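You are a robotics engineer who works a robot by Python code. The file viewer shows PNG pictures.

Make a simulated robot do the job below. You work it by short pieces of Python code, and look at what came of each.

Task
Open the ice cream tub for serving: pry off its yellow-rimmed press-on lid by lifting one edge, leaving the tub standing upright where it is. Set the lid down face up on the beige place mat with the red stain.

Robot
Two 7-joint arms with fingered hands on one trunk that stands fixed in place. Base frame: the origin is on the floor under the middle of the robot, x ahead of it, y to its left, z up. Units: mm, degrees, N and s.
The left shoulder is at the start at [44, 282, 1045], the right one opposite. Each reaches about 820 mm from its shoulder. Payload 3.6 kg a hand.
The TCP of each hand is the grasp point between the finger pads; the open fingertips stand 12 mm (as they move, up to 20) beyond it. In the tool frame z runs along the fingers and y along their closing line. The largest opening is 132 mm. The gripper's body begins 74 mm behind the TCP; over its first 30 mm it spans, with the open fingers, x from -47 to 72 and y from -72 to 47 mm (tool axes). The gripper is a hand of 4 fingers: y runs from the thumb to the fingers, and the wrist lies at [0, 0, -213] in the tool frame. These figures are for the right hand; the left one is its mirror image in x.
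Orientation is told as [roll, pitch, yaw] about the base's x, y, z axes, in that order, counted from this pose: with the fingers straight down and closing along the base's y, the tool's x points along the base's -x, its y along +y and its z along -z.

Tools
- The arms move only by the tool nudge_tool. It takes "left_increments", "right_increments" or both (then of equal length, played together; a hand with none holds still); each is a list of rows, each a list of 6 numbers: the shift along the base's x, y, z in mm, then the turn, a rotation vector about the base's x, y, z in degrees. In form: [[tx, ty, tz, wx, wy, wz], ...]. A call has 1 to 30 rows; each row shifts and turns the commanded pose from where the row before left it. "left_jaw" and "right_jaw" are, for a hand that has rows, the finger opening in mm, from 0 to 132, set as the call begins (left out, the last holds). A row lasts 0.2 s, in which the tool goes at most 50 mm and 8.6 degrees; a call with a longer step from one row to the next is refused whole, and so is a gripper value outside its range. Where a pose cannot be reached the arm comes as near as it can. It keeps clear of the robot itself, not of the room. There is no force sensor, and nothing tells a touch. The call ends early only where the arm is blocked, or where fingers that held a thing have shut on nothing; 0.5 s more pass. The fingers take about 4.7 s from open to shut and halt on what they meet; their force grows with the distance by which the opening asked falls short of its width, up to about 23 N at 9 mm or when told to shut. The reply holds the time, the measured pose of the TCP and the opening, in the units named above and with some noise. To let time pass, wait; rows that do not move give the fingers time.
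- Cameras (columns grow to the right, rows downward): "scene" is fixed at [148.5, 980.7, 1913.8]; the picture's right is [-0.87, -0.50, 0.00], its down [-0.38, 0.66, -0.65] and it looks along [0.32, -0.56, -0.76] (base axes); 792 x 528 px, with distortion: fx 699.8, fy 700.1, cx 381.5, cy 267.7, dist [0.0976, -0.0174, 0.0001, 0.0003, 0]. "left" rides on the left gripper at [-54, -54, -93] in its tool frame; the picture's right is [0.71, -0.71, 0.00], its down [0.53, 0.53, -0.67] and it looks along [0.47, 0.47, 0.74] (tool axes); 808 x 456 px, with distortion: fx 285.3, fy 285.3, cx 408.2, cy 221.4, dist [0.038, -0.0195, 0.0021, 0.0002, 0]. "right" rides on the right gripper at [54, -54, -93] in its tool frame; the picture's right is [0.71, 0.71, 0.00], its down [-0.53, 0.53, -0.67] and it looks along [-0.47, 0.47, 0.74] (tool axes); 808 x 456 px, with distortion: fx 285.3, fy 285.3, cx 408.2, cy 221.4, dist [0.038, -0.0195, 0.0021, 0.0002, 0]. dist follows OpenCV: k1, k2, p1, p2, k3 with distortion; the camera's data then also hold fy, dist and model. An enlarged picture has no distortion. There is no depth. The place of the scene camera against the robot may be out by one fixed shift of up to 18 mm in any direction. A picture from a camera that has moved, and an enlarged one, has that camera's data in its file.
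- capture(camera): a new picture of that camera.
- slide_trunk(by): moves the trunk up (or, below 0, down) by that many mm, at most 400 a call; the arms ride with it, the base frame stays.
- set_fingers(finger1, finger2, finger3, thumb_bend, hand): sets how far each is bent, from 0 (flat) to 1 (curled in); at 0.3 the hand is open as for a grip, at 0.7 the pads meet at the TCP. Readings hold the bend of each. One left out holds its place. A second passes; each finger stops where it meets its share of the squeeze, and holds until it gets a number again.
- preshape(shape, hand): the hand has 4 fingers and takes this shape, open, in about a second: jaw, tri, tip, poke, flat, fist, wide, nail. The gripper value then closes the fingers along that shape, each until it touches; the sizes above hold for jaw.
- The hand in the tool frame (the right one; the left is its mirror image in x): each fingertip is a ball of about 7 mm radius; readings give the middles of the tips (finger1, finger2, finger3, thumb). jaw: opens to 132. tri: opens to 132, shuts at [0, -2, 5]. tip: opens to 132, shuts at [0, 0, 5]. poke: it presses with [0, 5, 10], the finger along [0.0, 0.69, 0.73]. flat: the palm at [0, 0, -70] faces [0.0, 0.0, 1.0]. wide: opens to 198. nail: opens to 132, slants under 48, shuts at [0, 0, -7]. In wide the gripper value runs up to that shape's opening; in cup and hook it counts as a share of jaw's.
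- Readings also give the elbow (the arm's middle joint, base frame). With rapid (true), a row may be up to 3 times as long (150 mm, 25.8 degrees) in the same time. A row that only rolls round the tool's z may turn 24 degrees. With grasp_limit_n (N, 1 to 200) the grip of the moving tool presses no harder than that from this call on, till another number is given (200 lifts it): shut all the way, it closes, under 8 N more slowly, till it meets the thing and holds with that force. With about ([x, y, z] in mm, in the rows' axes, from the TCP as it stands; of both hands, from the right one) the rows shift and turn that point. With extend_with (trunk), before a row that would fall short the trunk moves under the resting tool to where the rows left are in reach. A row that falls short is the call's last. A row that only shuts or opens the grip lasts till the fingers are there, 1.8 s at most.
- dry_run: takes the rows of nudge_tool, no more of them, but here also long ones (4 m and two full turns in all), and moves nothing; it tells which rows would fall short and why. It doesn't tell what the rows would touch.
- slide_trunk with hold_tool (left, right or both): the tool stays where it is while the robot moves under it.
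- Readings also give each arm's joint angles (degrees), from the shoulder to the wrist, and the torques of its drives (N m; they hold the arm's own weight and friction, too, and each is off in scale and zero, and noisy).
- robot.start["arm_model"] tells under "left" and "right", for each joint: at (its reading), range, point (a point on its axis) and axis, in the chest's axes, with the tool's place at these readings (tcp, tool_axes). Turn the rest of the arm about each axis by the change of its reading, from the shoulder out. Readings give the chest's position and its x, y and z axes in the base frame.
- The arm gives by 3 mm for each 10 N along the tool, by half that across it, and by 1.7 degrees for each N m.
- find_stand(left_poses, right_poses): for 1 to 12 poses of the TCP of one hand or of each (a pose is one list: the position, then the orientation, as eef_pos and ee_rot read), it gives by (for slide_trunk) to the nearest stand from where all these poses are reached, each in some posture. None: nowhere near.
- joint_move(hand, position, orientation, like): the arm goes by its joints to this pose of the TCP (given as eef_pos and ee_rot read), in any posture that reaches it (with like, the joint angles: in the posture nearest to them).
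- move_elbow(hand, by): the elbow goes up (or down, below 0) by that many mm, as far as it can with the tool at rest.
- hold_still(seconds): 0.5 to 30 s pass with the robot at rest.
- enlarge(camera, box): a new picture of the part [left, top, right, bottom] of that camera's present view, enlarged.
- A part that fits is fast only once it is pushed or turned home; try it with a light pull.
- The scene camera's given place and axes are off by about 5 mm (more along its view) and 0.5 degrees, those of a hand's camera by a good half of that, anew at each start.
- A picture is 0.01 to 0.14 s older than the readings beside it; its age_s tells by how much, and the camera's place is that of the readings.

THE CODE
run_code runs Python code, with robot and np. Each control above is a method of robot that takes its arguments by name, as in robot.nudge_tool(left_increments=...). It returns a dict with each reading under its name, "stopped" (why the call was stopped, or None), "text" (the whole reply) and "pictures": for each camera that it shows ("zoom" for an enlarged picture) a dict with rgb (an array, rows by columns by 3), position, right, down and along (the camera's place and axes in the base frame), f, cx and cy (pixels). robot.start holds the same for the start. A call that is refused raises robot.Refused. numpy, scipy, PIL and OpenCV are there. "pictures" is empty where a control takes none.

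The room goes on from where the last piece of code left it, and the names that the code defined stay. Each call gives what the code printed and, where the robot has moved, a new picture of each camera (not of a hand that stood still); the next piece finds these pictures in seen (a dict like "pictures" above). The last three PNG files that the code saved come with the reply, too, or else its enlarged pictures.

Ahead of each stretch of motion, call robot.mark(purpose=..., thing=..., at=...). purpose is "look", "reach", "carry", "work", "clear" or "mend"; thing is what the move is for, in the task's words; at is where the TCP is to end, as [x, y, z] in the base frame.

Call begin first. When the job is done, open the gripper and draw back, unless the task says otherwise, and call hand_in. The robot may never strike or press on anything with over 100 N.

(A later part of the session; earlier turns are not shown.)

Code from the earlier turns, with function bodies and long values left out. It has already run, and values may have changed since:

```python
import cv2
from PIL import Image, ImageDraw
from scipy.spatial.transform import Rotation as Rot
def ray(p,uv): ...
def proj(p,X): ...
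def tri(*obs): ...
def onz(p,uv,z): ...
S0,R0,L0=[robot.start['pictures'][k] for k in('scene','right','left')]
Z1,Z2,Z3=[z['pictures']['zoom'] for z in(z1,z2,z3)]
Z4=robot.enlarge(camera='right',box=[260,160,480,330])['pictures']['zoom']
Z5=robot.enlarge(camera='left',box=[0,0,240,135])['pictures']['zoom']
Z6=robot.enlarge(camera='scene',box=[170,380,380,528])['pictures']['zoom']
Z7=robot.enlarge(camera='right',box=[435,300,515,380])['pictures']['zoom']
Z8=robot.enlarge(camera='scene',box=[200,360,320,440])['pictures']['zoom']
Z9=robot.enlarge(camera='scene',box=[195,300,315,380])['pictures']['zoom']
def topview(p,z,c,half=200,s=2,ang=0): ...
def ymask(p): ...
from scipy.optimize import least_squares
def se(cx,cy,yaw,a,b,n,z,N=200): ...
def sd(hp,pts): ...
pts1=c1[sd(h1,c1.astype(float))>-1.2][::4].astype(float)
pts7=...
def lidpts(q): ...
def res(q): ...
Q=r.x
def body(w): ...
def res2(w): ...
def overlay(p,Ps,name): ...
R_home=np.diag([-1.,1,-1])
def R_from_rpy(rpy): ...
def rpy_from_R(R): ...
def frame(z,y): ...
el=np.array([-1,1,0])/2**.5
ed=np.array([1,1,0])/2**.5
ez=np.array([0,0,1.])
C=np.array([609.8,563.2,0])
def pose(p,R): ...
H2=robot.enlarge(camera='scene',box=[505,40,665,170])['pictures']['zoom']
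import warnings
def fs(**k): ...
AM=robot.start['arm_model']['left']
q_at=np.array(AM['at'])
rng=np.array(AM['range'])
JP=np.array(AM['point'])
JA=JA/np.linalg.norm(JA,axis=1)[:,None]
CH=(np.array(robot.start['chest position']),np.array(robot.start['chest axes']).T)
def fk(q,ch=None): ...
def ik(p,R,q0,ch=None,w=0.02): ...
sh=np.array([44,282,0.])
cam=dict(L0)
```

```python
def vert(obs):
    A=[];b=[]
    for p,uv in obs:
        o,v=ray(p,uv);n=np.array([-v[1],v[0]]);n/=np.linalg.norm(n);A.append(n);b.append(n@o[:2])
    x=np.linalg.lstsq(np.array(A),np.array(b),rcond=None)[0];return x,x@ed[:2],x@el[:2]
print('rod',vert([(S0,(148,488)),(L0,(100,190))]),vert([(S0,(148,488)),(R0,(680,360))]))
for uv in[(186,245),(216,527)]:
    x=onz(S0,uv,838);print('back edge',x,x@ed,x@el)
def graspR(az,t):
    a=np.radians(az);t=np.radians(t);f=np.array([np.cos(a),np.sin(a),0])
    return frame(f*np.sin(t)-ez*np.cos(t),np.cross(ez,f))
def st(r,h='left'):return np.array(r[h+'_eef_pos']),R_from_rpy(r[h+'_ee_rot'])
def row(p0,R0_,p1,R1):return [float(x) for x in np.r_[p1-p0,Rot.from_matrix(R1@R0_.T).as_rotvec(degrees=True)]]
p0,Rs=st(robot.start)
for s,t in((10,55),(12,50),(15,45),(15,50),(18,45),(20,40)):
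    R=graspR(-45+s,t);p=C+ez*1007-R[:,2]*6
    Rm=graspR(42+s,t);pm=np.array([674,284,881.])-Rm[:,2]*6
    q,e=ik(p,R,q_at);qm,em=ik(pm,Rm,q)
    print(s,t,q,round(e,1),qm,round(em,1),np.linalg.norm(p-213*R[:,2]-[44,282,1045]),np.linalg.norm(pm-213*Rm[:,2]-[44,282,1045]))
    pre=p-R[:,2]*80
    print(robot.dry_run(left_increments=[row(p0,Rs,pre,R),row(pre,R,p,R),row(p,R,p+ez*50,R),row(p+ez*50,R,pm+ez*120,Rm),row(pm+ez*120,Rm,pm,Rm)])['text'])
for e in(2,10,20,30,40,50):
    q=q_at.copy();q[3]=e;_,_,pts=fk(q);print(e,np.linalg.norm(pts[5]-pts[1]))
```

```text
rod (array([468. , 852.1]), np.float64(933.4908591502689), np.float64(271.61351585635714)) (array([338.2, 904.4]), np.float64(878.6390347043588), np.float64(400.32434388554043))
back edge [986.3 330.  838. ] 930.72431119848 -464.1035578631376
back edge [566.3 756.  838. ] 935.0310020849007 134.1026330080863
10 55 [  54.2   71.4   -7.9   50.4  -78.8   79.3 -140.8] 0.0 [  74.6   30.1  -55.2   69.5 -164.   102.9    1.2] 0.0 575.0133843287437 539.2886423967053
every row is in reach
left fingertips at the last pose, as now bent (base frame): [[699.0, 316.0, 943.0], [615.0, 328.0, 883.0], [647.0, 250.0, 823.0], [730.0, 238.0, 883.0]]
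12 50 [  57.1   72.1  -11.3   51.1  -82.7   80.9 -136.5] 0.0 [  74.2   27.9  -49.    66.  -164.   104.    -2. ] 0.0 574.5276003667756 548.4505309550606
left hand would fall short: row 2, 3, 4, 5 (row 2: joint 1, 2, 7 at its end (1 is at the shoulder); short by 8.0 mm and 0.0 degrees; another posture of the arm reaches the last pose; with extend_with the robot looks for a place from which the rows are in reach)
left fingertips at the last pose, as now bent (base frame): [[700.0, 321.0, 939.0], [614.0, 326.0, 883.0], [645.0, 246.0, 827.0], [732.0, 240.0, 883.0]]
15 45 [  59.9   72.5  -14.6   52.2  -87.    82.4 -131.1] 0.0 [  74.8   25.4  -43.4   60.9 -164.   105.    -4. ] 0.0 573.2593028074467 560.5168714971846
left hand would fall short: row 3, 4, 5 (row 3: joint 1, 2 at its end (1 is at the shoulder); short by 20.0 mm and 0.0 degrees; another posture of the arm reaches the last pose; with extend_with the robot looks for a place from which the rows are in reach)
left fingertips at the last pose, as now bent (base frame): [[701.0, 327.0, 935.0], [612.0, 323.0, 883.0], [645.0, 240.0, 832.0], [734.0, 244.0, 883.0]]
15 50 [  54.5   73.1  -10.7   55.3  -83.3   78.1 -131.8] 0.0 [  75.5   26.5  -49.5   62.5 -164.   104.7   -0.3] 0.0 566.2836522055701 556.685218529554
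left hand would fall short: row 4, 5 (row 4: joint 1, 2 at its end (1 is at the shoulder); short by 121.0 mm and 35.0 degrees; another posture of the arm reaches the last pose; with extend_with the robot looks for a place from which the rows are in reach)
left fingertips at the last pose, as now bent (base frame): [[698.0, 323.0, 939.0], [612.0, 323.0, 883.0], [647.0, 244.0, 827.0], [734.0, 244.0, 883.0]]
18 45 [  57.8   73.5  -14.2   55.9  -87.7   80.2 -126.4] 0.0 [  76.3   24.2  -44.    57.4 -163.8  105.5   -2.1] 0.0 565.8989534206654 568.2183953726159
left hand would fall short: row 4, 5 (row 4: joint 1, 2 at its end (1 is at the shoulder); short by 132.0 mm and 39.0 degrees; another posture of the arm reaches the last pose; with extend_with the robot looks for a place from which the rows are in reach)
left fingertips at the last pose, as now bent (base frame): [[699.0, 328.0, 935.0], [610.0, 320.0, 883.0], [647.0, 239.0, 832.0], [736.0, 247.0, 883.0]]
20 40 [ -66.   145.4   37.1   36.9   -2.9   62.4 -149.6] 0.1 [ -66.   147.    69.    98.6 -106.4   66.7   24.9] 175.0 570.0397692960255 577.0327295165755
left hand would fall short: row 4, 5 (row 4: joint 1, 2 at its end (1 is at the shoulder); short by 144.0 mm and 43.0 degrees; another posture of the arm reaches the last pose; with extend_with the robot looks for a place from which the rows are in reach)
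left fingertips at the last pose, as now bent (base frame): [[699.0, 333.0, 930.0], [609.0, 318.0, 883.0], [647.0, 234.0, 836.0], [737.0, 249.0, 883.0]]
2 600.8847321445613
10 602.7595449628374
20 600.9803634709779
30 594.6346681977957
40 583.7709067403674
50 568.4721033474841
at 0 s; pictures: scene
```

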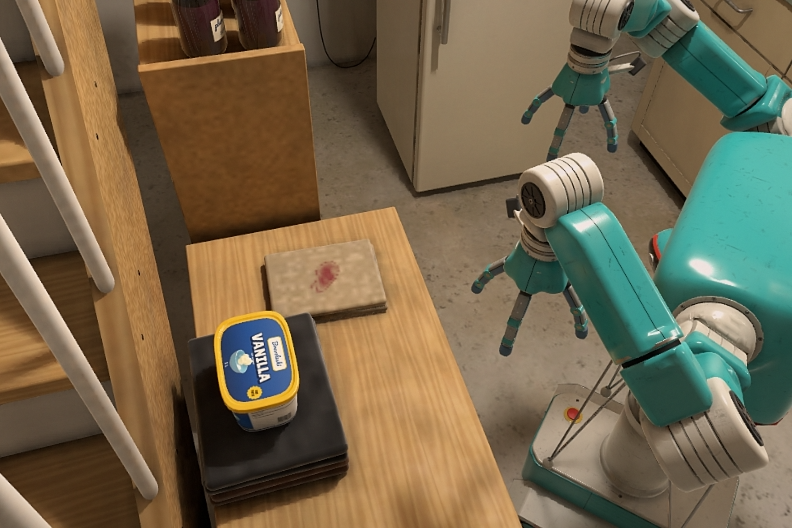

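```python
robot.mark(purpose='reach',thing='yellow-rimmed lid of the ice cream tub',at=[606,565,1011])
r=robot.set_fingers(finger3=1.0,hand='left');print(r['text'])
H1=robot.enlarge(camera='scene',box=[455,220,615,370])['pictures']['zoom']
```

```text
time_s: 2.0
left_eef_pos: [270.0, 405.1, 1164.7]
left_ee_rot: [0.0, 0.2, 0.1]
left_width: 87.9
left_shape: fingers
left_bend: [0.3, 0.3, 0.78, 0.32]
left_fingertips: [[-72.7, 0.0, 4.4], [-0.2, 72.6, 5.4], [-2.1, 0.4, -7.1], [-0.2, -72.7, 4.9]]
left_joint angles: [20.2, 126.1, 24.0, 102.7, -41.5, 114.1, -56.9]
left_joint torques: [3.82, 8.19, 3.48, -2.96, 0.01, -0.07, -0.02]
left_elbow: [44.4, 527.3, 1242.2]
right_eef_pos: [350.9, 45.3, 1174.5]
right_ee_rot: [-0.1, 0.1, -0.1]
right_width: 131.9
right_shape: jaw
right_bend: [0.3, 0.3, 0.3, 0.3]
right_fingertips: [[71.5, -0.1, 5.0], [0.6, 71.7, 5.4], [-71.5, -0.1, 5.3], [-0.3, -73.0, 4.5]]
right_joint angles: [128.9, 20.9, -56.7, 65.8, 117.4, -115.2, -4.9]
right_joint torques: [12.64, 5.64, 3.64, -2.17, 0.03, -0.16, -0.1]
right_elbow: [301.6, -207.1, 1252.8]
trunk travel left (down, up): [-322.0, 354.0]
chest position: [17.8, 0.4, 1045.0]
chest axes: [[0.9968, 0.0, -0.0805], [0.0, 1.0, 0.0], [0.0805, 0.0, 0.9968]]
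at 2 s; pictures: scene, left, 138_zoom.png
```

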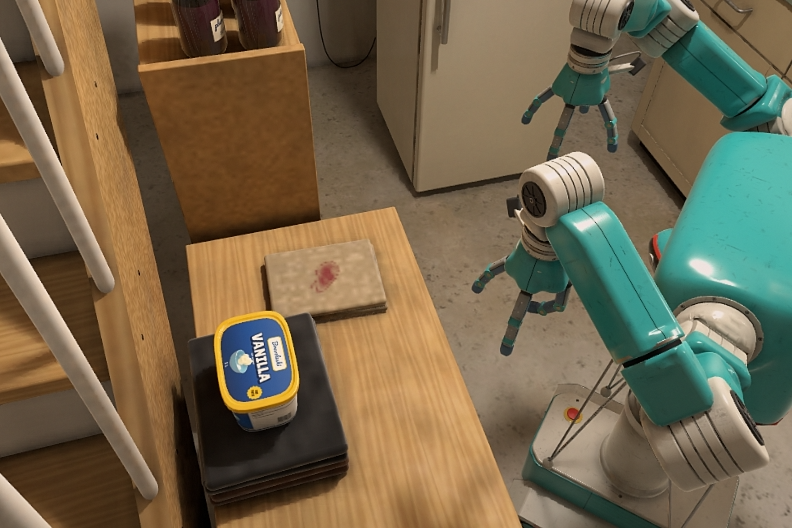

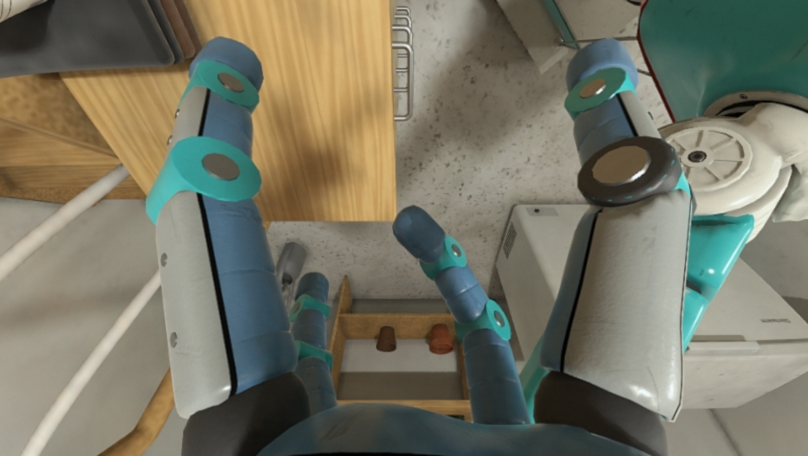

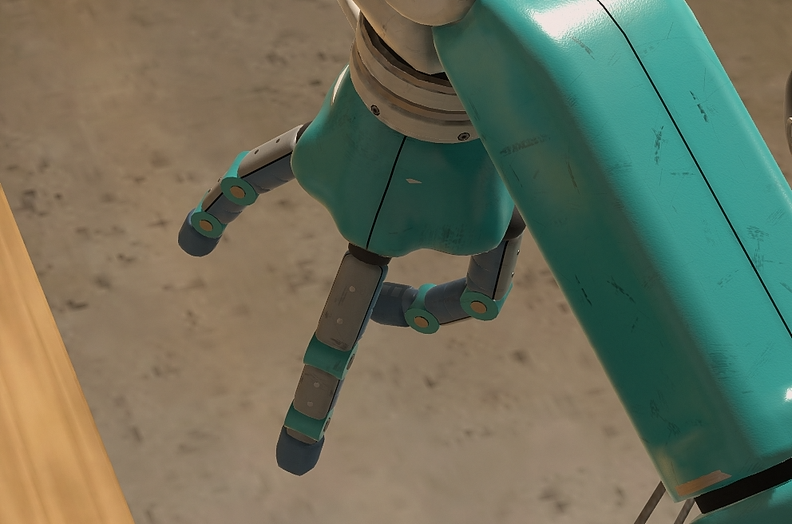

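```python
r=robot.capture(camera='left');print(r['text'])
for uv,off in[((412,224),0),((455,251),-8),((500,319),-8)]:
    o,v=ray(cam,uv);print(uv,o+v*(off-o[1])/v[1])
p,R=st(robot.start)
print(proj(cam,[[-2.1,.4,-7.1],[-72.7,0,4.4],[-.2,72.6,5.4],[-.2,-72.7,4.9]]))
E=robot.enlarge(camera='left',box=[270,180,600,440])['pictures']['zoom']
```

```text
taken
(412, 224) [ 2.2  0.  -8. ]
(455, 251) [ 17.9  -8.  -17.6]
(500, 319) [ 40.8  -8.  -37.1]
[[403.8 217.5]
 [241.4  70.6]
 [315.  274. ]
 [574.1  69.6]]
at 2 s; pictures: 141_zoom.png
```

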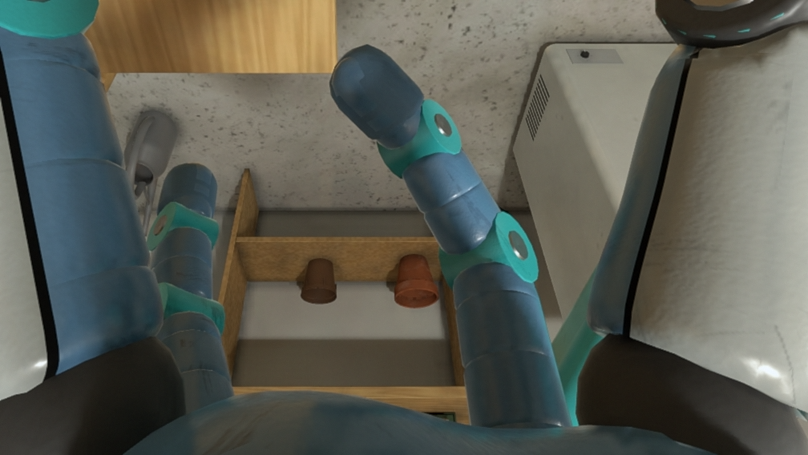

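```python
def rot(axis,deg):return Rot.from_rotvec(np.array(axis,float)*np.radians(deg)).as_matrix()
# rotation about +el lifts the near edge?
print(rot(el,10)@(-ed))
Rg=rot(el,-1.5)@graspR(-28,38);pg=C+ez*1008.5-Rg[:,2]*6.5
pre=pg+ez*55+el*20-ed*15
Rm=rot(ez,80)@Rg;pm=np.array([674,284,882.])-Rm[:,2]*6.5
def scan(p,R,N=40):
    out=[];rs=np.random.RandomState(0)
    for i in range(N):
        q0=np.array([rs.uniform(0,130),rs.uniform(0,120),rs.uniform(-90,60),50,rs.uniform(-160,0),80,rs.uniform(-150,50)])
        q,e=ik(p,R,q0,w=0.005)
        if e<.5:out.append(np.r_[q,fk(q)[2][3]])
    out=np.array(out);return out[np.argsort(out[:,-1])]
for p,R in((pre,Rg),(pg,Rg),(pm,Rm)):print(scan(p,R)[::3])
```

```text
[-0.7 -0.7  0.2]
[[  72.7   53.    29.7   52.9 -144.6  114.  -137.5  298.4  478.9 1048.6]
 [  69.3   59.9   16.1   52.6 -127.   108.3 -131.4  276.5  502.6 1051.8]
 [  67.8   68.9   -2.4   52.5 -106.7   99.5 -126.8  248.9  526.4 1068. ]
 [  67.9   70.1   -4.8   52.5 -104.3   98.4 -126.5  245.7  528.7 1070.8]
 [  68.1   71.3   -7.7   52.5 -101.6   97.  -126.2  242.1  531.2 1074.1]
 [  70.3   76.6  -21.2   52.7  -90.1   91.1 -125.5  227.3  539.8 1091. ]
 [  71.2   77.8  -24.6   52.8  -87.5   89.8 -125.5  224.2  541.2 1095.3]
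 [  72.4   79.1  -28.7   52.8  -84.5   88.2 -125.6  220.8  542.6 1100.5]
 [  74.7   81.1  -35.6   53.   -79.8   85.7 -126.   215.6  544.3 1109.1]
 [  76.1   82.   -39.3   53.1  -77.5   84.5 -126.2  213.2  544.8 1113.5]
 [  79.9   83.9  -48.1   53.3  -72.2   81.8 -126.9  208.2  545.4 1123.9]
 [  83.1   85.1  -54.8   53.5  -68.5   79.9 -127.6  205.1  545.3 1131.5]
 [  85.4   85.7  -59.2   53.6  -66.2   78.7 -128.1  203.2  545.  1136.4]]
[[  68.    49.2   31.    51.8 -145.6  107.7 -139.8  301.6  471.2 1018.8]
 [  63.4   60.8    7.    51.4 -117.3   97.8 -130.8  267.3  509.8 1030.5]
 [  63.2   66.3   -4.9   51.4 -105.3   92.2 -128.7  252.6  523.4 1043.7]
 [  63.3   66.8   -6.    51.4 -104.3   91.7 -128.5  251.4  524.4 1045. ]
 [  63.5   67.8   -8.3   51.4 -102.2   90.7 -128.3  249.   526.4 1047.8]
 [  65.7   73.2  -22.3   51.6  -90.2   84.7 -127.6  236.1  535.9 1066.3]
 [  67.    74.9  -27.4   51.7  -86.2   82.6 -127.7  232.3  538.1 1073.3]
 [  67.8   75.9  -30.5   51.8  -84.    81.5 -127.8  230.3  539.2 1077.3]
 [  70.1   77.8  -37.3   51.9  -79.1   79.  -128.1  226.3  541.  1086.4]
 [  71.3   78.6  -40.6   52.   -76.9   77.9 -128.3  224.6  541.6 1090.6]
 [  75.4   80.8  -50.6   52.2  -70.5   74.7 -129.3  220.4  542.5 1103.3]
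 [  78.3   81.9  -57.1   52.4  -66.6   72.9 -130.   218.3  542.4 1111.1]
 [  85.3   83.5  -71.    52.6  -58.8   69.3 -131.9  215.1  540.8 1127.1]]
[[  73.3   24.8  -34.9   61.2 -164.   105.1  -13.6  357.1  322.2  976.6]
 [  73.3   24.8  -34.9   61.2 -164.   105.1  -13.6  357.1  322.2  976.6]
 [  75.    27.1  -40.3   61.3 -158.3  104.1  -10.5  358.7  329.7  987.3]
 [  89.6  -21.1   75.6   61.9   92.7   72.6  -55.7  316.6  112.   996.1]
 [  78.3   30.6  -49.6   61.5 -148.8  101.8   -5.6  360.9  339.9 1007.3]
 [  80.6   32.4  -55.4   61.6 -143.3  100.    -2.9  361.9  344.4 1020.1]
 [  97.   -21.9   91.1   62.    82.4   65.8  -55.4  315.   101.  1022.8]
 [  85.4   35.2  -66.6   61.8 -133.2   95.9    1.7  363.2  349.1 1045.5]
 [  88.    36.2  -72.1   61.9 -128.6   93.7    3.7  363.5  349.7 1057.9]
 [  90.3   36.8  -77.2   61.9 -124.4   91.6    5.3  363.6  349.2 1069.2]
 [  92.5   37.2  -81.7   62.  -120.8   89.6    6.5  363.5  347.9 1079.2]
 [  96.6   37.5  -90.2   62.  -114.1   85.7    8.6  363.   343.6 1097.6]
 [ 101.5   37.1 -100.5   62.  -106.2   80.6   10.5  361.8  335.  1118.6]
 [ 105.1   36.1 -108.1   61.9 -100.2   76.7   11.4  360.5  326.3 1133.3]]
at 2 s; pictures: none, as the robot has not moved
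```

```python
qpre,e=ik(pre,Rg,np.array([70,80,-25,53,-84,88,-126.]),w=.005);print(qpre,e)
for s in np.linspace(0,1,9):
    p,R,pts=fk(q_at+(qpre-q_at)*s);print(p,round(p@ed),rpy_from_R(R),pts[5],pts[3])
p0,Rs=np.array([270.0, 405.1, 1164.7]),R_from_rpy([0,.2,.1])
hinge=C+ed*52+ez*1008
Rp=rot(el,7)@Rg;pp=hinge+rot(el,7)@(pg-hinge)
keys=[(p0,Rs),(pre,Rg),(pg,Rg),(pp,Rp),(pg+ez*35,Rg),(pm+ez*130-[30,0,0],rot(ez,70)@Rg),(pm,Rm)]
print(robot.dry_run(left_increments=[row(*a,*b) for a,b in zip(keys,keys[1:])])['text'])
print([round(np.linalg.norm(p-213*R[:,2]-[44,282,1045])) for p,R in keys])
```

```text
[  71.8   78.5  -26.7   52.8  -85.9   89.  -125.6] 5.513073534857094e-05
[ 270.3  405.1 1164.5] 478 [ 0.  -0.   0.1] [ 270.2  405.  1377.4] [  46.3  527.6 1240.9]
[ 303.4  439.6 1171.1] 525 [-6.7 -8.7 -1.7] [ 272.4  465.3 1380.1] [  49.6  546.9 1214.2]
[ 337.6  475.6 1171.3] 575 [-11.5 -16.7  -2.9] [ 279.9  521.  1371.2] [  60.   562.  1187.4]
[ 373.7  509.7 1164.4] 625 [-14.6 -23.8  -4. ] [ 294.5  568.9 1352.9] [  76.9  572.4 1162. ]
[ 412.3  538.6 1150.5] 672 [-15.8 -29.7  -5.6] [ 317.   606.2 1328.5] [  99.5  577.6 1139.5]
[ 453.5  559.9 1131.3] 717 [-14.8 -34.3  -8.6] [ 346.9  631.  1301.3] [ 126.9  577.2 1121.1]
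[ 496.3  571.8 1109.3] 755 [-11.6 -37.5 -13.3] [ 382.7  642.6 1274.9] [ 157.5  571.1 1107.6]
[ 539.5  574.3 1087.4] 788 [ -5.9 -39.  -20.2] [ 422.2  640.9 1252.1] [ 189.9  559.3 1099.8]
[ 581.4  568.5 1068.6] 813 [  1.8 -38.4 -29.1] [ 462.7  627.  1235.3] [ 222.4  542.  1098. ]
left hand would fall short: row 3, 4, 5, 6 (row 3: joint 1, 2 at its end (1 is at the shoulder); short by 7.0 mm and 7.0 degrees; another posture of the arm reaches the last pose; with extend_with the robot looks for a place from which the rows are in reach)
left fingertips at the last pose, as now bent (base frame): [[709.0, 327.0, 928.0], [616.0, 328.0, 884.0], [670.0, 278.0, 893.0], [731.0, 238.0, 881.0]]
[421, 575, 576, 599, 585, 529, 560]
at 2 s; pictures: scene
```

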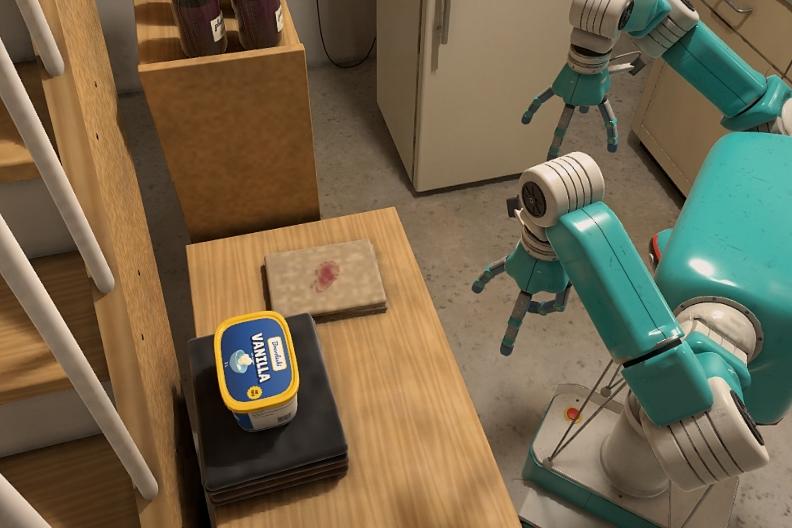

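```python
robot.mark(purpose='reach',thing='yellow-rimmed lid of the ice cream tub',at=[float(x) for x in pg.round()])
r=robot.joint_move(hand='left',position=[float(x) for x in pre],orientation=[float(x) for x in rpy_from_R(Rg)],like=[float(x) for x in qpre]);print(r['text']);rA=r
```

```text
time_s: 4.4
left_eef_pos: [581.5, 567.9, 1066.3]
left_ee_rot: [1.7, -38.1, -29.4]
left_width: 88.0
left_shape: fingers
left_bend: [0.3, 0.3, 1.0, 0.32]
left_fingertips: [[-72.7, 0.0, 4.4], [-0.2, 72.6, 5.4], [-17.4, 0.0, -39.5], [-0.2, -72.7, 4.9]]
left_joint angles: [72.7, 78.5, -27.8, 52.2, -85.6, 89.2, -126.0]
left_joint torques: [10.96, 7.72, 4.11, 1.75, 0.28, -0.4, 0.04]
left_elbow: [224.6, 541.8, 1098.9]
right_eef_pos: [351.3, 45.8, 1174.8]
right_ee_rot: [-0.1, 0.1, -0.1]
right_width: 131.9
right_shape: jaw
right_bend: [0.3, 0.3, 0.3, 0.3]
right_fingertips: [[71.5, -0.1, 5.0], [0.6, 71.7, 5.4], [-71.5, -0.1, 5.3], [-0.3, -73.0, 4.5]]
right_joint angles: [129.0, 20.8, -56.7, 65.5, 117.4, -115.3, -5.0]
right_joint torques: [13.2, 6.18, 3.67, -1.7, 0.05, -0.16, -0.12]
right_elbow: [302.0, -205.2, 1254.9]
trunk travel left (down, up): [-322.0, 354.0]
chest position: [18.1, 0.5, 1044.9]
chest axes: [[0.9967, 0.0001, -0.0807], [-0.0001, 1.0, -0.0001], [0.0807, 0.0001, 0.9967]]
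at 4 s; pictures: scene, left
```

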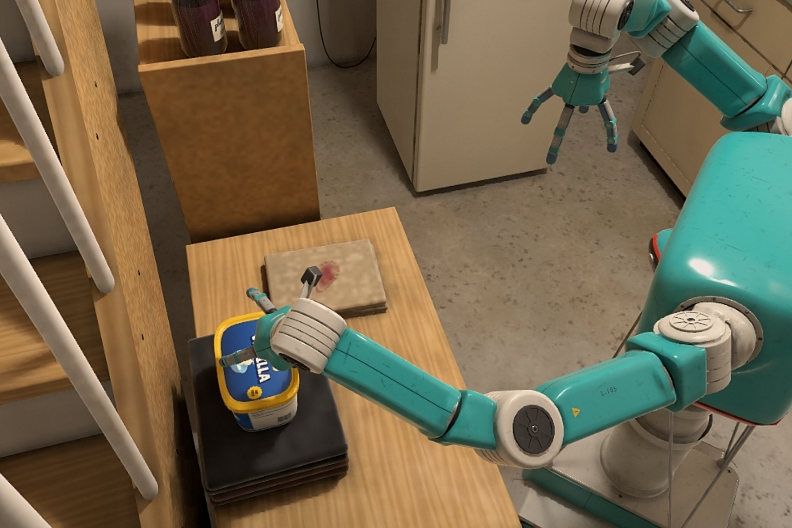

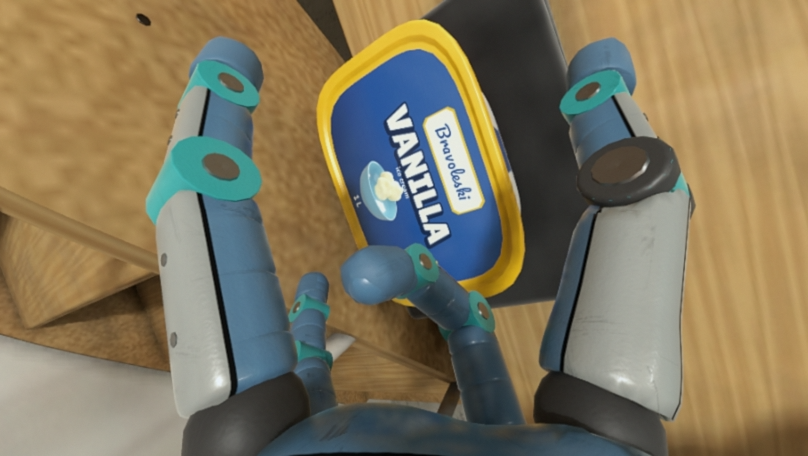

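```python
LA=seen['left'];SA=seen['scene']
for uv,off in[((425,262),-9.5),((484,313),-9.5)]:
    o,v=ray(cam,uv);print(uv,o+v*(off-o[1])/v[1])
EA=robot.enlarge(camera='left',box=[290,10,550,320])['pictures']['zoom']
print({a:b for a,b in EA.items() if a!='rgb'})
T=topview(Z1,1011,C[:2],100,3)
def lid_match(p,z=1011,c=None,ang=0):
    c=C[:2] if c is None else c
    V=topview(p,z,c,100,3,ang)
    sift=cv2.SIFT_create()
    mk=np.zeros(T.shape[:2],np.uint8);P=se(0,0,-45,72,45,4,0)[:,:2]*[3,-3]+300;cv2.fillPoly(mk,[P.astype(np.int32)],255)
    k1,d1=sift.detectAndCompute(cv2.cvtColor(T,cv2.COLOR_RGB2GRAY),mk);k2,d2=sift.detectAndCompute(cv2.cvtColor(V,cv2.COLOR_RGB2GRAY),None)
    ms=[a for a,b in cv2.BFMatcher().knnMatch(d1,d2,k=2) if a.distance<.75*b.distance]
    a=np.array([k1[m.queryIdx].pt for m in ms]);b=np.array([k2[m.trainIdx].pt for m in ms])
    H,inl=cv2.findHomography(a,b,cv2.RANSAC,2.0);inl=inl[:,0]>0
    A=np.c_[(a[inl]-300)/[3,-3],np.zeros(inl.sum())];B=np.c_[(b[inl]-300)/[3,-3],np.zeros(inl.sum())]@rot(ez,ang).T+[c[0],c[1],z]
    uv=proj(p,B)
    f=lambda x:(proj(p,Rot.from_rotvec(x[3:],degrees=True).apply(A)+x[:3])-uv).ravel()
    s=least_squares(f,[c[0],c[1],z,0,0,ang],loss='soft_l1')
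    return s.x,inl.sum(),np.abs(s.fun).mean()
print(lid_match(LA),lid_match(EA))
overlay(EA,[(lidpts(Q),(255,0,0))],'a.png')
SZ=robot.enlarge(camera='scene',box=[190,270,370,440])['pictures']['zoom']
p,R=st(rA);tips=np.array(rA['left_fingertips'])@R.T+p;print(tips)
overlay(SZ,[(tips,(255,0,0))],'b.png')
EB=robot.enlarge(camera='left',box=[440,100,560,300])['pictures']['zoom'];Image.fromarray(EB['rgb']).save('c.png')
```

```text
(425, 262) [ -2.2  -9.5 -36. ]
(484, 313) [ 27.1  -9.5 -41. ]
{'position': array([ 541.3,  524.2, 1172.7]), 'right': array([-0.8, -0.3, -0.5]), 'down': array([-0.5,  0.9,  0.2]), 'along': array([ 0.3,  0.4, -0.9]), 'f': 422.8, 'cx': 386.8, 'cy': 310.0, 'age_s': 0.026}
(array([ 613.6,  574.9, 1006.1,    0.6,   -0.6,    0.2]), np.int64(92), np.float64(0.16215324689428912)) (array([ 613.5,  574.9, 1006. ,    0.4,   -0.3,    0.2]), np.int64(153), np.float64(0.17252303057874624))
[[ 633.8  538.6 1107.7]
 [ 619.1  630.2 1063.9]
 [ 571.6  572.1 1108.1]
 [ 549.8  502.5 1060.9]]
at 4 s; pictures: a.png, b.png, c.png
```

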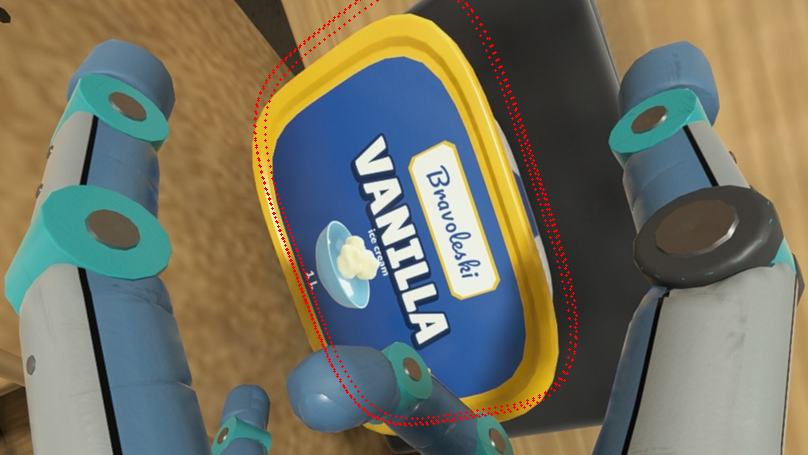

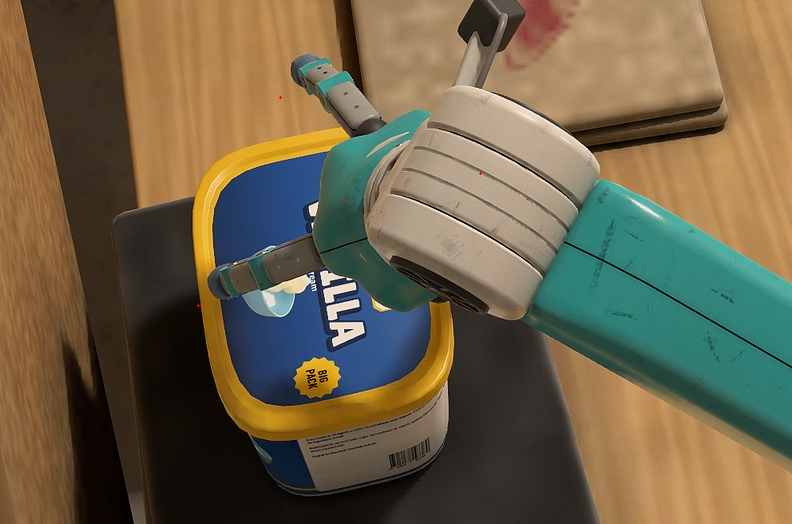

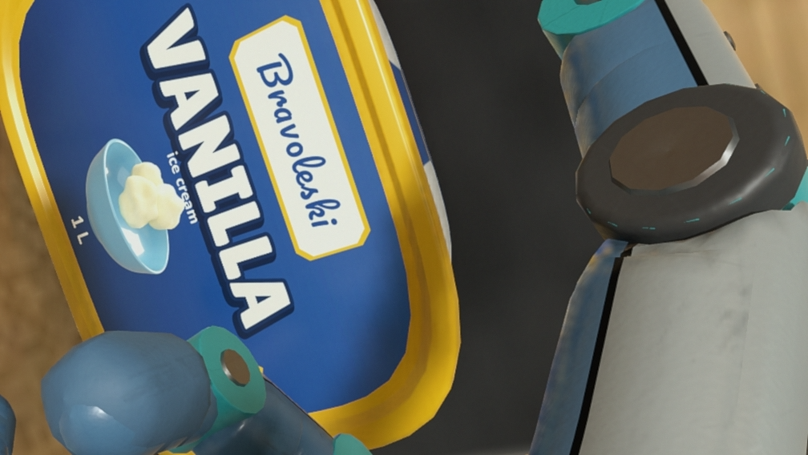

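```python
F1=robot.enlarge(camera='scene',box=[205,280,305,380])['pictures']['zoom']
F2=robot.enlarge(camera='left',box=[260,255,370,385])['pictures']['zoom']
F3=robot.enlarge(camera='left',box=[530,25,680,135])['pictures']['zoom']
F4=robot.enlarge(camera='left',box=[150,25,300,135])['pictures']['zoom']
def balls(p,Xs,r=7):
    im=p['rgb'].copy()
    for X in Xs:
        d=X-p['position'];L=np.linalg.norm(d);d=d/L;a=np.cross(d,[0,0,1.]);a/=np.linalg.norm(a);b=np.cross(d,a)
        t=np.linspace(0,2*np.pi,60)[:,None]
        uv=proj(p,X+r/np.sqrt(1-(r/L)**2)*(np.cos(t)*a+np.sin(t)*b))
        if np.abs(uv).max()<1e4:cv2.polylines(im,[uv.round().astype(np.int32)],True,(255,0,0),1)
    return im
Image.fromarray(balls(F1,tips-[5.4,13.8,-7.9])).save('a.png')
Image.fromarray(balls(F2,tips)).save('b.png')
Image.fromarray(np.vstack([balls(F3,tips),balls(F4,tips)])).save('c.png')
for p_ in(F1,F2,F3,F4):print(p_['f'],p_['rgb'].shape,proj(p_,tips-(np.array([5.4,13.8,-7.9]) if p_ is F1 else 0)))
print(R.T@(LA['position']-p))
```

```text
3677.7 (524, 792, 3) [[372.2  67.9]
 [235.3 419.8]
 [484.7 243.3]
 [709.8 198.8]]
1013.0 (455, 808, 3) [[ 156.8 -632.4]
 [ 405.4   69.4]
 [ 582.9   31.5]
 [1302.7 -635.4]]
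1189.9 (455, 808, 3) [[-1080.9   206.9]
 [ -788.9  1031.3]
 [ -580.4   986.7]
 [  265.    203.4]]
1191.8 (455, 808, 3) [[ 483.2  206.5]
 [ 775.7 1032.2]
 [ 984.5  987.5]
 [1831.3  203. ]]
[-55.  -55.  -93.8]
at 4 s; pictures: a.png, b.png, c.png
```

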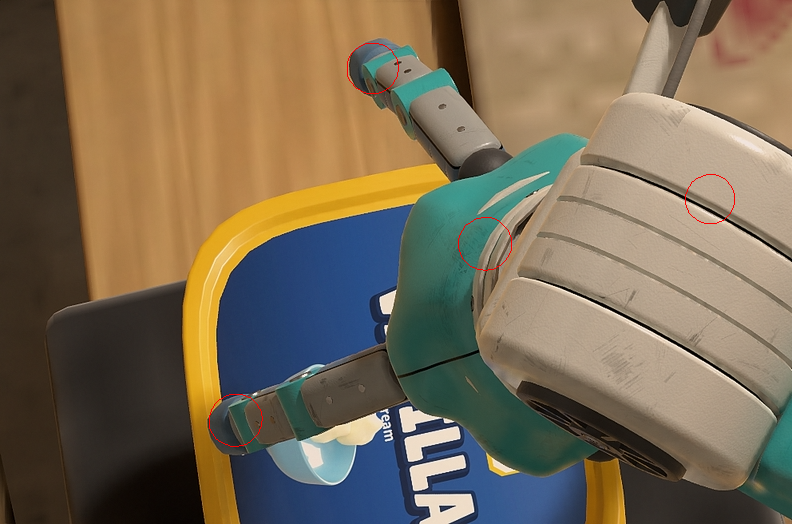

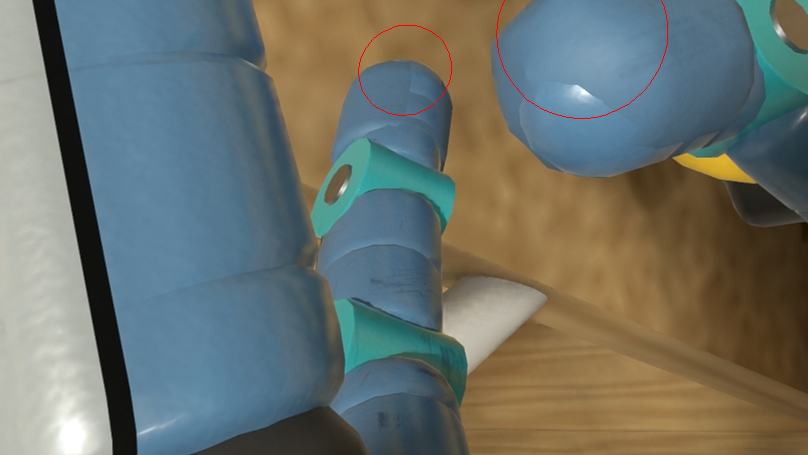

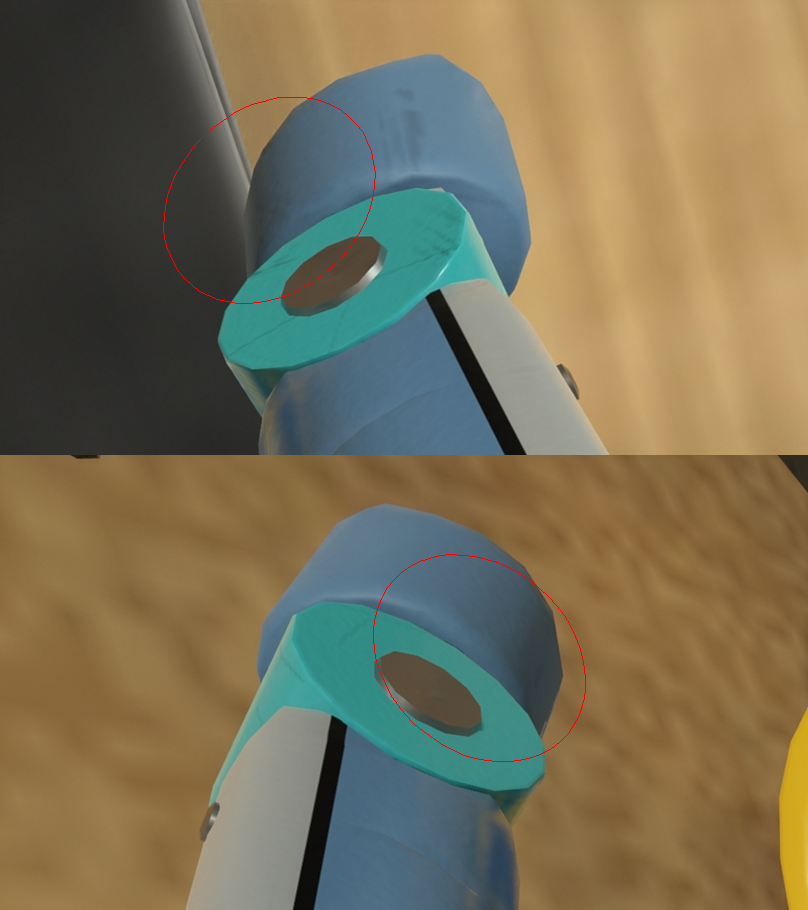

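```python
def crop(p,box,s):
    return cv2.resize(p['rgb'][box[1]:box[3],box[0]:box[2]],None,fx=s,fy=s,interpolation=cv2.INTER_CUBIC)
Image.fromarray(np.hstack([crop(L0,(280,265,345,375),7),crop(L0,(485,265,550,375),7)])).save('a.png')
Image.fromarray(np.hstack([crop(L0,(165,30,275,200),4),crop(L0,(560,30,670,200),4)])).save('b.png')
for P_ in(L0,R0):
    h='left' if P_ is L0 else 'right'
    p_,R_=st(robot.start,h);print(R_.T@(P_['position']-p_),[np.round(R_.T@P_[k],3).tolist() for k in('right','down','along')])
p_,R_=st(robot.start,'right');tr=np.array(robot.start['right_fingertips'])@R_.T+p_
tl=np.array([[-72.7, 0.0, 4.4], [-0.2, 72.6, 5.4], [-2.1, 0.4, -7.1], [-0.2, -72.7, 4.9]])@Rs.T+p0
Image.fromarray(np.vstack([balls(H1,tl-[3.7,11.7,-5]),balls(H2,tr-[3.7,11.7,-5])])).save('c.png')
```

```text
[-53.2 -54.7 -93.4] [[0.707, -0.707, 0.002], [0.527, 0.525, -0.668], [0.471, 0.473, 0.744]]
[ 53.3 -53.8 -93.7] [[0.708, 0.706, -0.002], [-0.526, 0.525, -0.669], [-0.471, 0.475, 0.743]]
at 4 s; pictures: a.png, b.png, c.png
```

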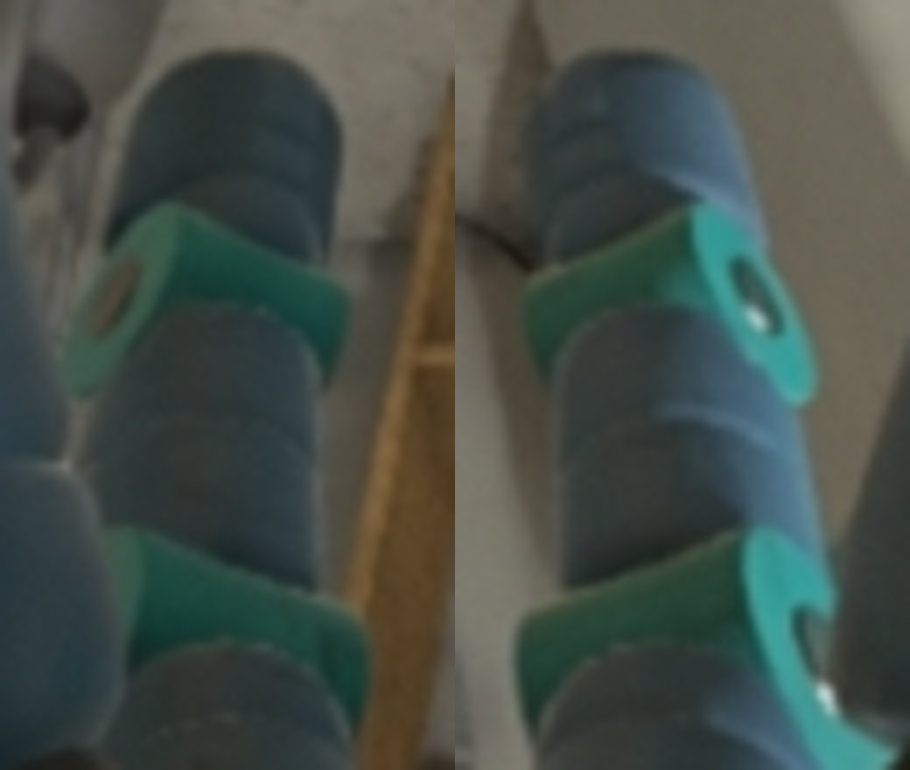

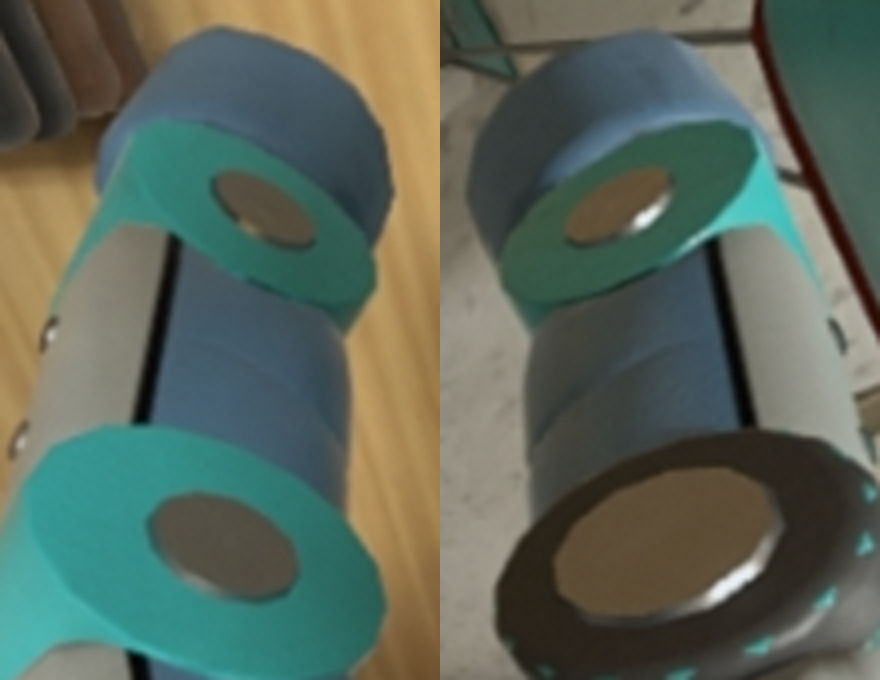

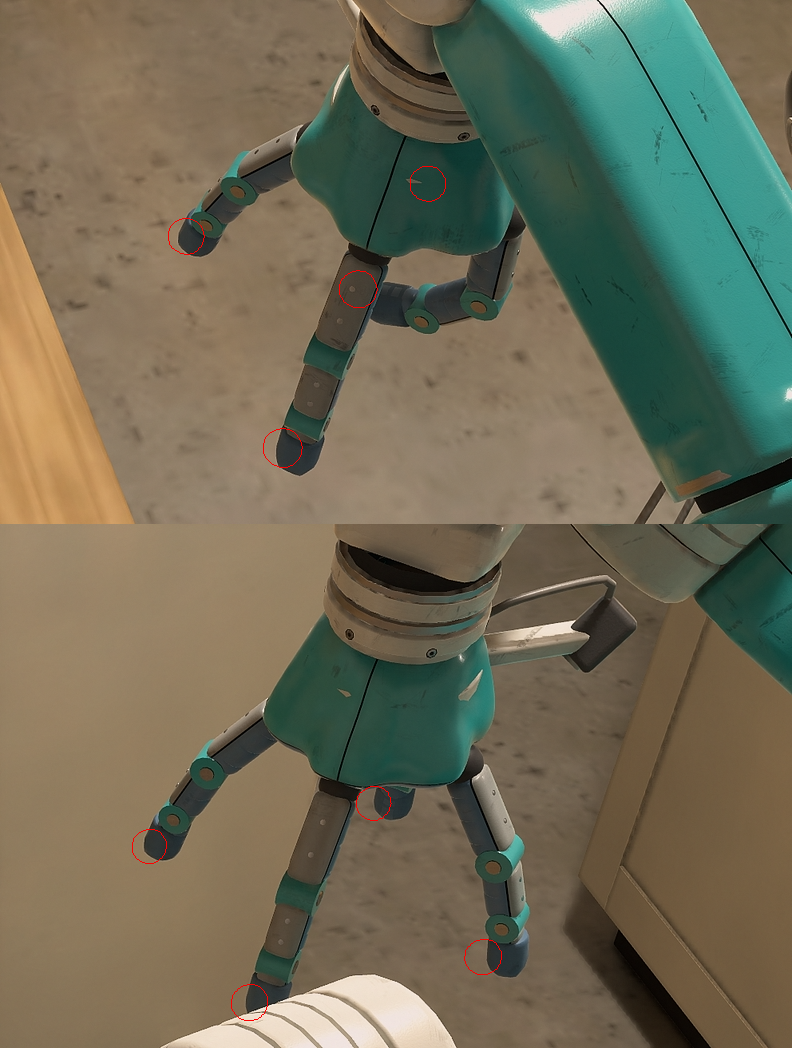

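```python
pA,RA=st(rA);pr0,Rr0=st(robot.start,'right')
def adj(p,dp,dr):
    q=dict(p);M=Rot.from_rotvec(dr,degrees=True).as_matrix()
    q['position']=np.array(p['position'])+dp
    for k in('right','down','along'):q[k]=M@np.array(p[k])
    return q
CT=np.stack([cam['right'],cam['down'],cam['along']],1)
def toolpose(p):
    M=np.stack([p['right'],p['down'],p['along']],1)@CT.T;M=Rot.from_matrix(M).as_matrix()
    return p['position']-M@cam['position'],M
print(toolpose(LA)[0],pA,toolpose(EA)[0],toolpose(F2)[0])
pA2,RA2=toolpose(EA)
xl=lid_match(EA)[0]
g=np.array([[a*el+b*ed for a in(-45,0,45)] for b in(-30,30)]).reshape(-1,3)
uvS=proj(Z1,g+C+ez*1011);uvL=proj(EA,Rot.from_rotvec(xl[3:],degrees=True).apply(g)+xl[:3])
vS=onz(Z9,(439,213),1011)-C-ez*1011
def bun(x,show=False):
    sp,sr,lp,lr=x[0:3],x[3:6],x[6:9],x[9:12];rd,zd,rm,zm,wd,wm=x[12:18];c=x[18:21];yaw,sc=x[21:23];rp,rr=x[23:26],x[26:29];rt,zt=x[29:31]
    cl=adj(cam,lp,lr);o=[]
    o.append((proj(cl,[[-rd,-wd,zd],[-wd,-rd,zd],[-wd,rd,zd],[rd,-wd,zd],[-rm,-wm,zm],[rm,-wm,zm]])-[(230.6,81.9),(604.1,80.9),(296.1,306.6),(527.6,306.9),(220.9,165.9),(536.4,358.9)]).ravel()/1.0)
    o.append((proj(adj(H1,sp,sr),np.array([[-rm,wm,zm],[-rd,wd,zd]])@Rs.T+p0)-[(236,192),(205,226)]).ravel()/3)
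    o.append((proj(adj(H2,sp,sr),np.array([[-rm+.7,wm,zm],[-rd+1,wd,zd],[rm-.7,wm,zm],[rd-1,wd,zd]])@Rr0.T+pr0)-[(206,250),(173,297),(493,344),(502,405)]).ravel()/2)
    o.append((proj(adj(F1,sp,sr),np.array([[-rt,0,zt],[0,rt,zt]])@RA2.T+pA2)-[(377,67),(237,425)]).ravel()/3)
    G=sc*g@rot(ez,yaw).T+c
    o.append((proj(adj(Z1,sp,sr),G)-uvS).ravel()/1)
    o.append((proj(adj(EA,RA2@lp,RA2@lr),G)-uvL).ravel()/1)
    o.append((proj(adj(Z7,rp,rr),sc*rot(ez,yaw)@vS+c)-(399,328)).ravel()/3)
    o.append(np.r_[sp/10,sr/.35,lp/1.8,lr/.2,rp/1.8,rr/.2,(wd-8.3)/1,(wm-9)/1,(rt-73)/1,(zt-zd-15)/3])
    if show:[print(a) for a in o]
    return np.concatenate(o)
x0=np.r_[np.zeros(12),70,-18,60,-45,8,9,613,575,1006,0,1,np.zeros(6),73,0]
s=least_squares(bun,x0);X=s.x;bun(X,True);sdv=np.sqrt(np.diag(np.linalg.inv(s.jac.T@s.jac)))
print(X.round(2).tolist());print(sdv.round(2).tolist())
```

```text
[ 581.3  566.8 1067.5] [ 581.5  567.9 1066.3] [ 581.3  566.8 1067.5] [ 581.3  566.8 1067.5]
[-0.4 -0.7 -0.8  0.7  0.2  0.   0.6  0.1  0.2 -0.1  0.6 -0.2]
[-0.5 -0.7 -1.  -0.7]
[ 0.5 -0.2 -0.  -0.7  0.1  0.  -0.2  0.7]
[0.6 0.5 0.1 0.8]
[-0.   0.1 -0.   0.2 -0.   0.2 -0.  -0.2 -0.  -0.2  0.  -0.1]
[-0.4 -0.3 -0.2 -0.  -0.   0.2  0.1  0.   0.2  0.   0.3 -0. ]
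[ 0.4 -0.2]
[ 1.   1.  -0.7 -0.2  0.8  0.9 -0.5  1.   1.9 -0.3 -0.1 -0.3 -0.6  0.2
 -0.3 -0.1  0.5  0.8 -1.3 -1.7  0.6  0.4]
[9.97, 9.6, -7.09, -0.08, 0.27, 0.3, -0.9, 1.85, 3.37, -0.06, -0.02, -0.06, 69.91, -15.97, 59.56, -42.51, 7.03, 7.27, 616.49, 575.09, 1004.81, 0.3, 1.0, -1.04, 0.42, -0.46, -0.03, 0.09, 0.15, 73.57, 0.09]
[3.32, 2.2, 3.14, 0.16, 0.18, 0.11, 0.38, 0.41, 1.32, 0.16, 0.15, 0.11, 0.35, 1.37, 0.33, 1.35, 0.28, 0.36, 0.92, 0.52, 1.43, 0.18, 0.0, 1.58, 1.71, 1.58, 0.16, 0.18, 0.15, 0.55, 2.82]
at 4 s; pictures: none, as the robot has not moved
```

```python
cS=lambda p:adj(p,X[0:3],X[3:6])
def cL(p):
    _,M=toolpose(p);return adj(p,M@X[6:9],M@X[9:12])
cR=lambda p:adj(p,X[23:26],X[26:29])
ptsA=np.array([(253,146),(256,115),(265,94),(285,76),(320,51),(355,31),(390,16),(412,13),(433,21),(455,44),(475,78),(495,120),(520,186),(540,245),(553,295),(559,335),(555,370),(543,394),(520,409),(497,417),(260,192),(272,235),(290,285),(312,342)],float)
h=cv2.cvtColor(EA['rgb'],cv2.COLOR_RGB2HSV)
def lidp(q):
    cx,cy,yaw,a,b,n,zt,zb=q[:8]
    return np.vstack([se(cx,cy,yaw,a-1.2,b-1.2,n,zt),se(cx,cy,yaw,a,b,n,zt-1.2),se(cx,cy,yaw,a,b,n,zb)])
def res3(q):
    P=lidp(q)
    return np.r_[sd(proj(cS(Z1),P),pts1)*.5,sd(proj(cR(Z7),P+ez*q[8]),pts7),sd(proj(cL(EA),P),ptsA),q[8]]
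q0=np.array([616.5,575,-45,86,58,4,1007.5,998,0]);d=np.array([9,9,9,9,9,1.9,4,5,5])
s=least_squares(res3,q0,bounds=(q0-d,q0+d));Q2=s.x;print(Q2,np.abs(s.fun).mean())
overlay(cL(EB),[(lidp(Q2),(255,0,0))],'a.png');overlay(cS(Z8),[(lidp(Q2),(255,0,0))],'b.png');overlay(cR(Z7),[(lidp(Q2),(255,0,0))],'c.png')
for a,b in(((550,120),(316,178)),((134,184),(340,351)),((620,368),(537,183)),((380,258),(420,274)),((341,326),(468,294))):print(tri((cS(Z2),a),(cR(Z4),b)))
print('dark',tri((cS(Z6),(650,243)),(cL(Z5),(605,255))),tri((cS(Z1),(555,76)),(cR(Z3),(208,135))))
```

```text
[ 616.1  574.6  -44.7   85.4   58.3    4.  1005.9  996.8    0.5] 0.608388497441937
(array([661.5, 164.5, 858.7]), [1.2, 1.2])
(array([817.4, 305.5, 860.7]), [0.5, 0.5])
(array([552.5, 282.6, 857.4]), [1.4, 1.4])
(array([685.1, 285.7, 862. ]), [0.4, 0.4])
(array([677. , 330.8, 862.3]), [1.3, 1.3])
dark (array([445.8, 591.8, 910.4]), [0.4, 0.4]) (array([640.4, 404.5, 901.2]), [2.1, 2.1])
at 4 s; pictures: a.png, b.png, c.png
```

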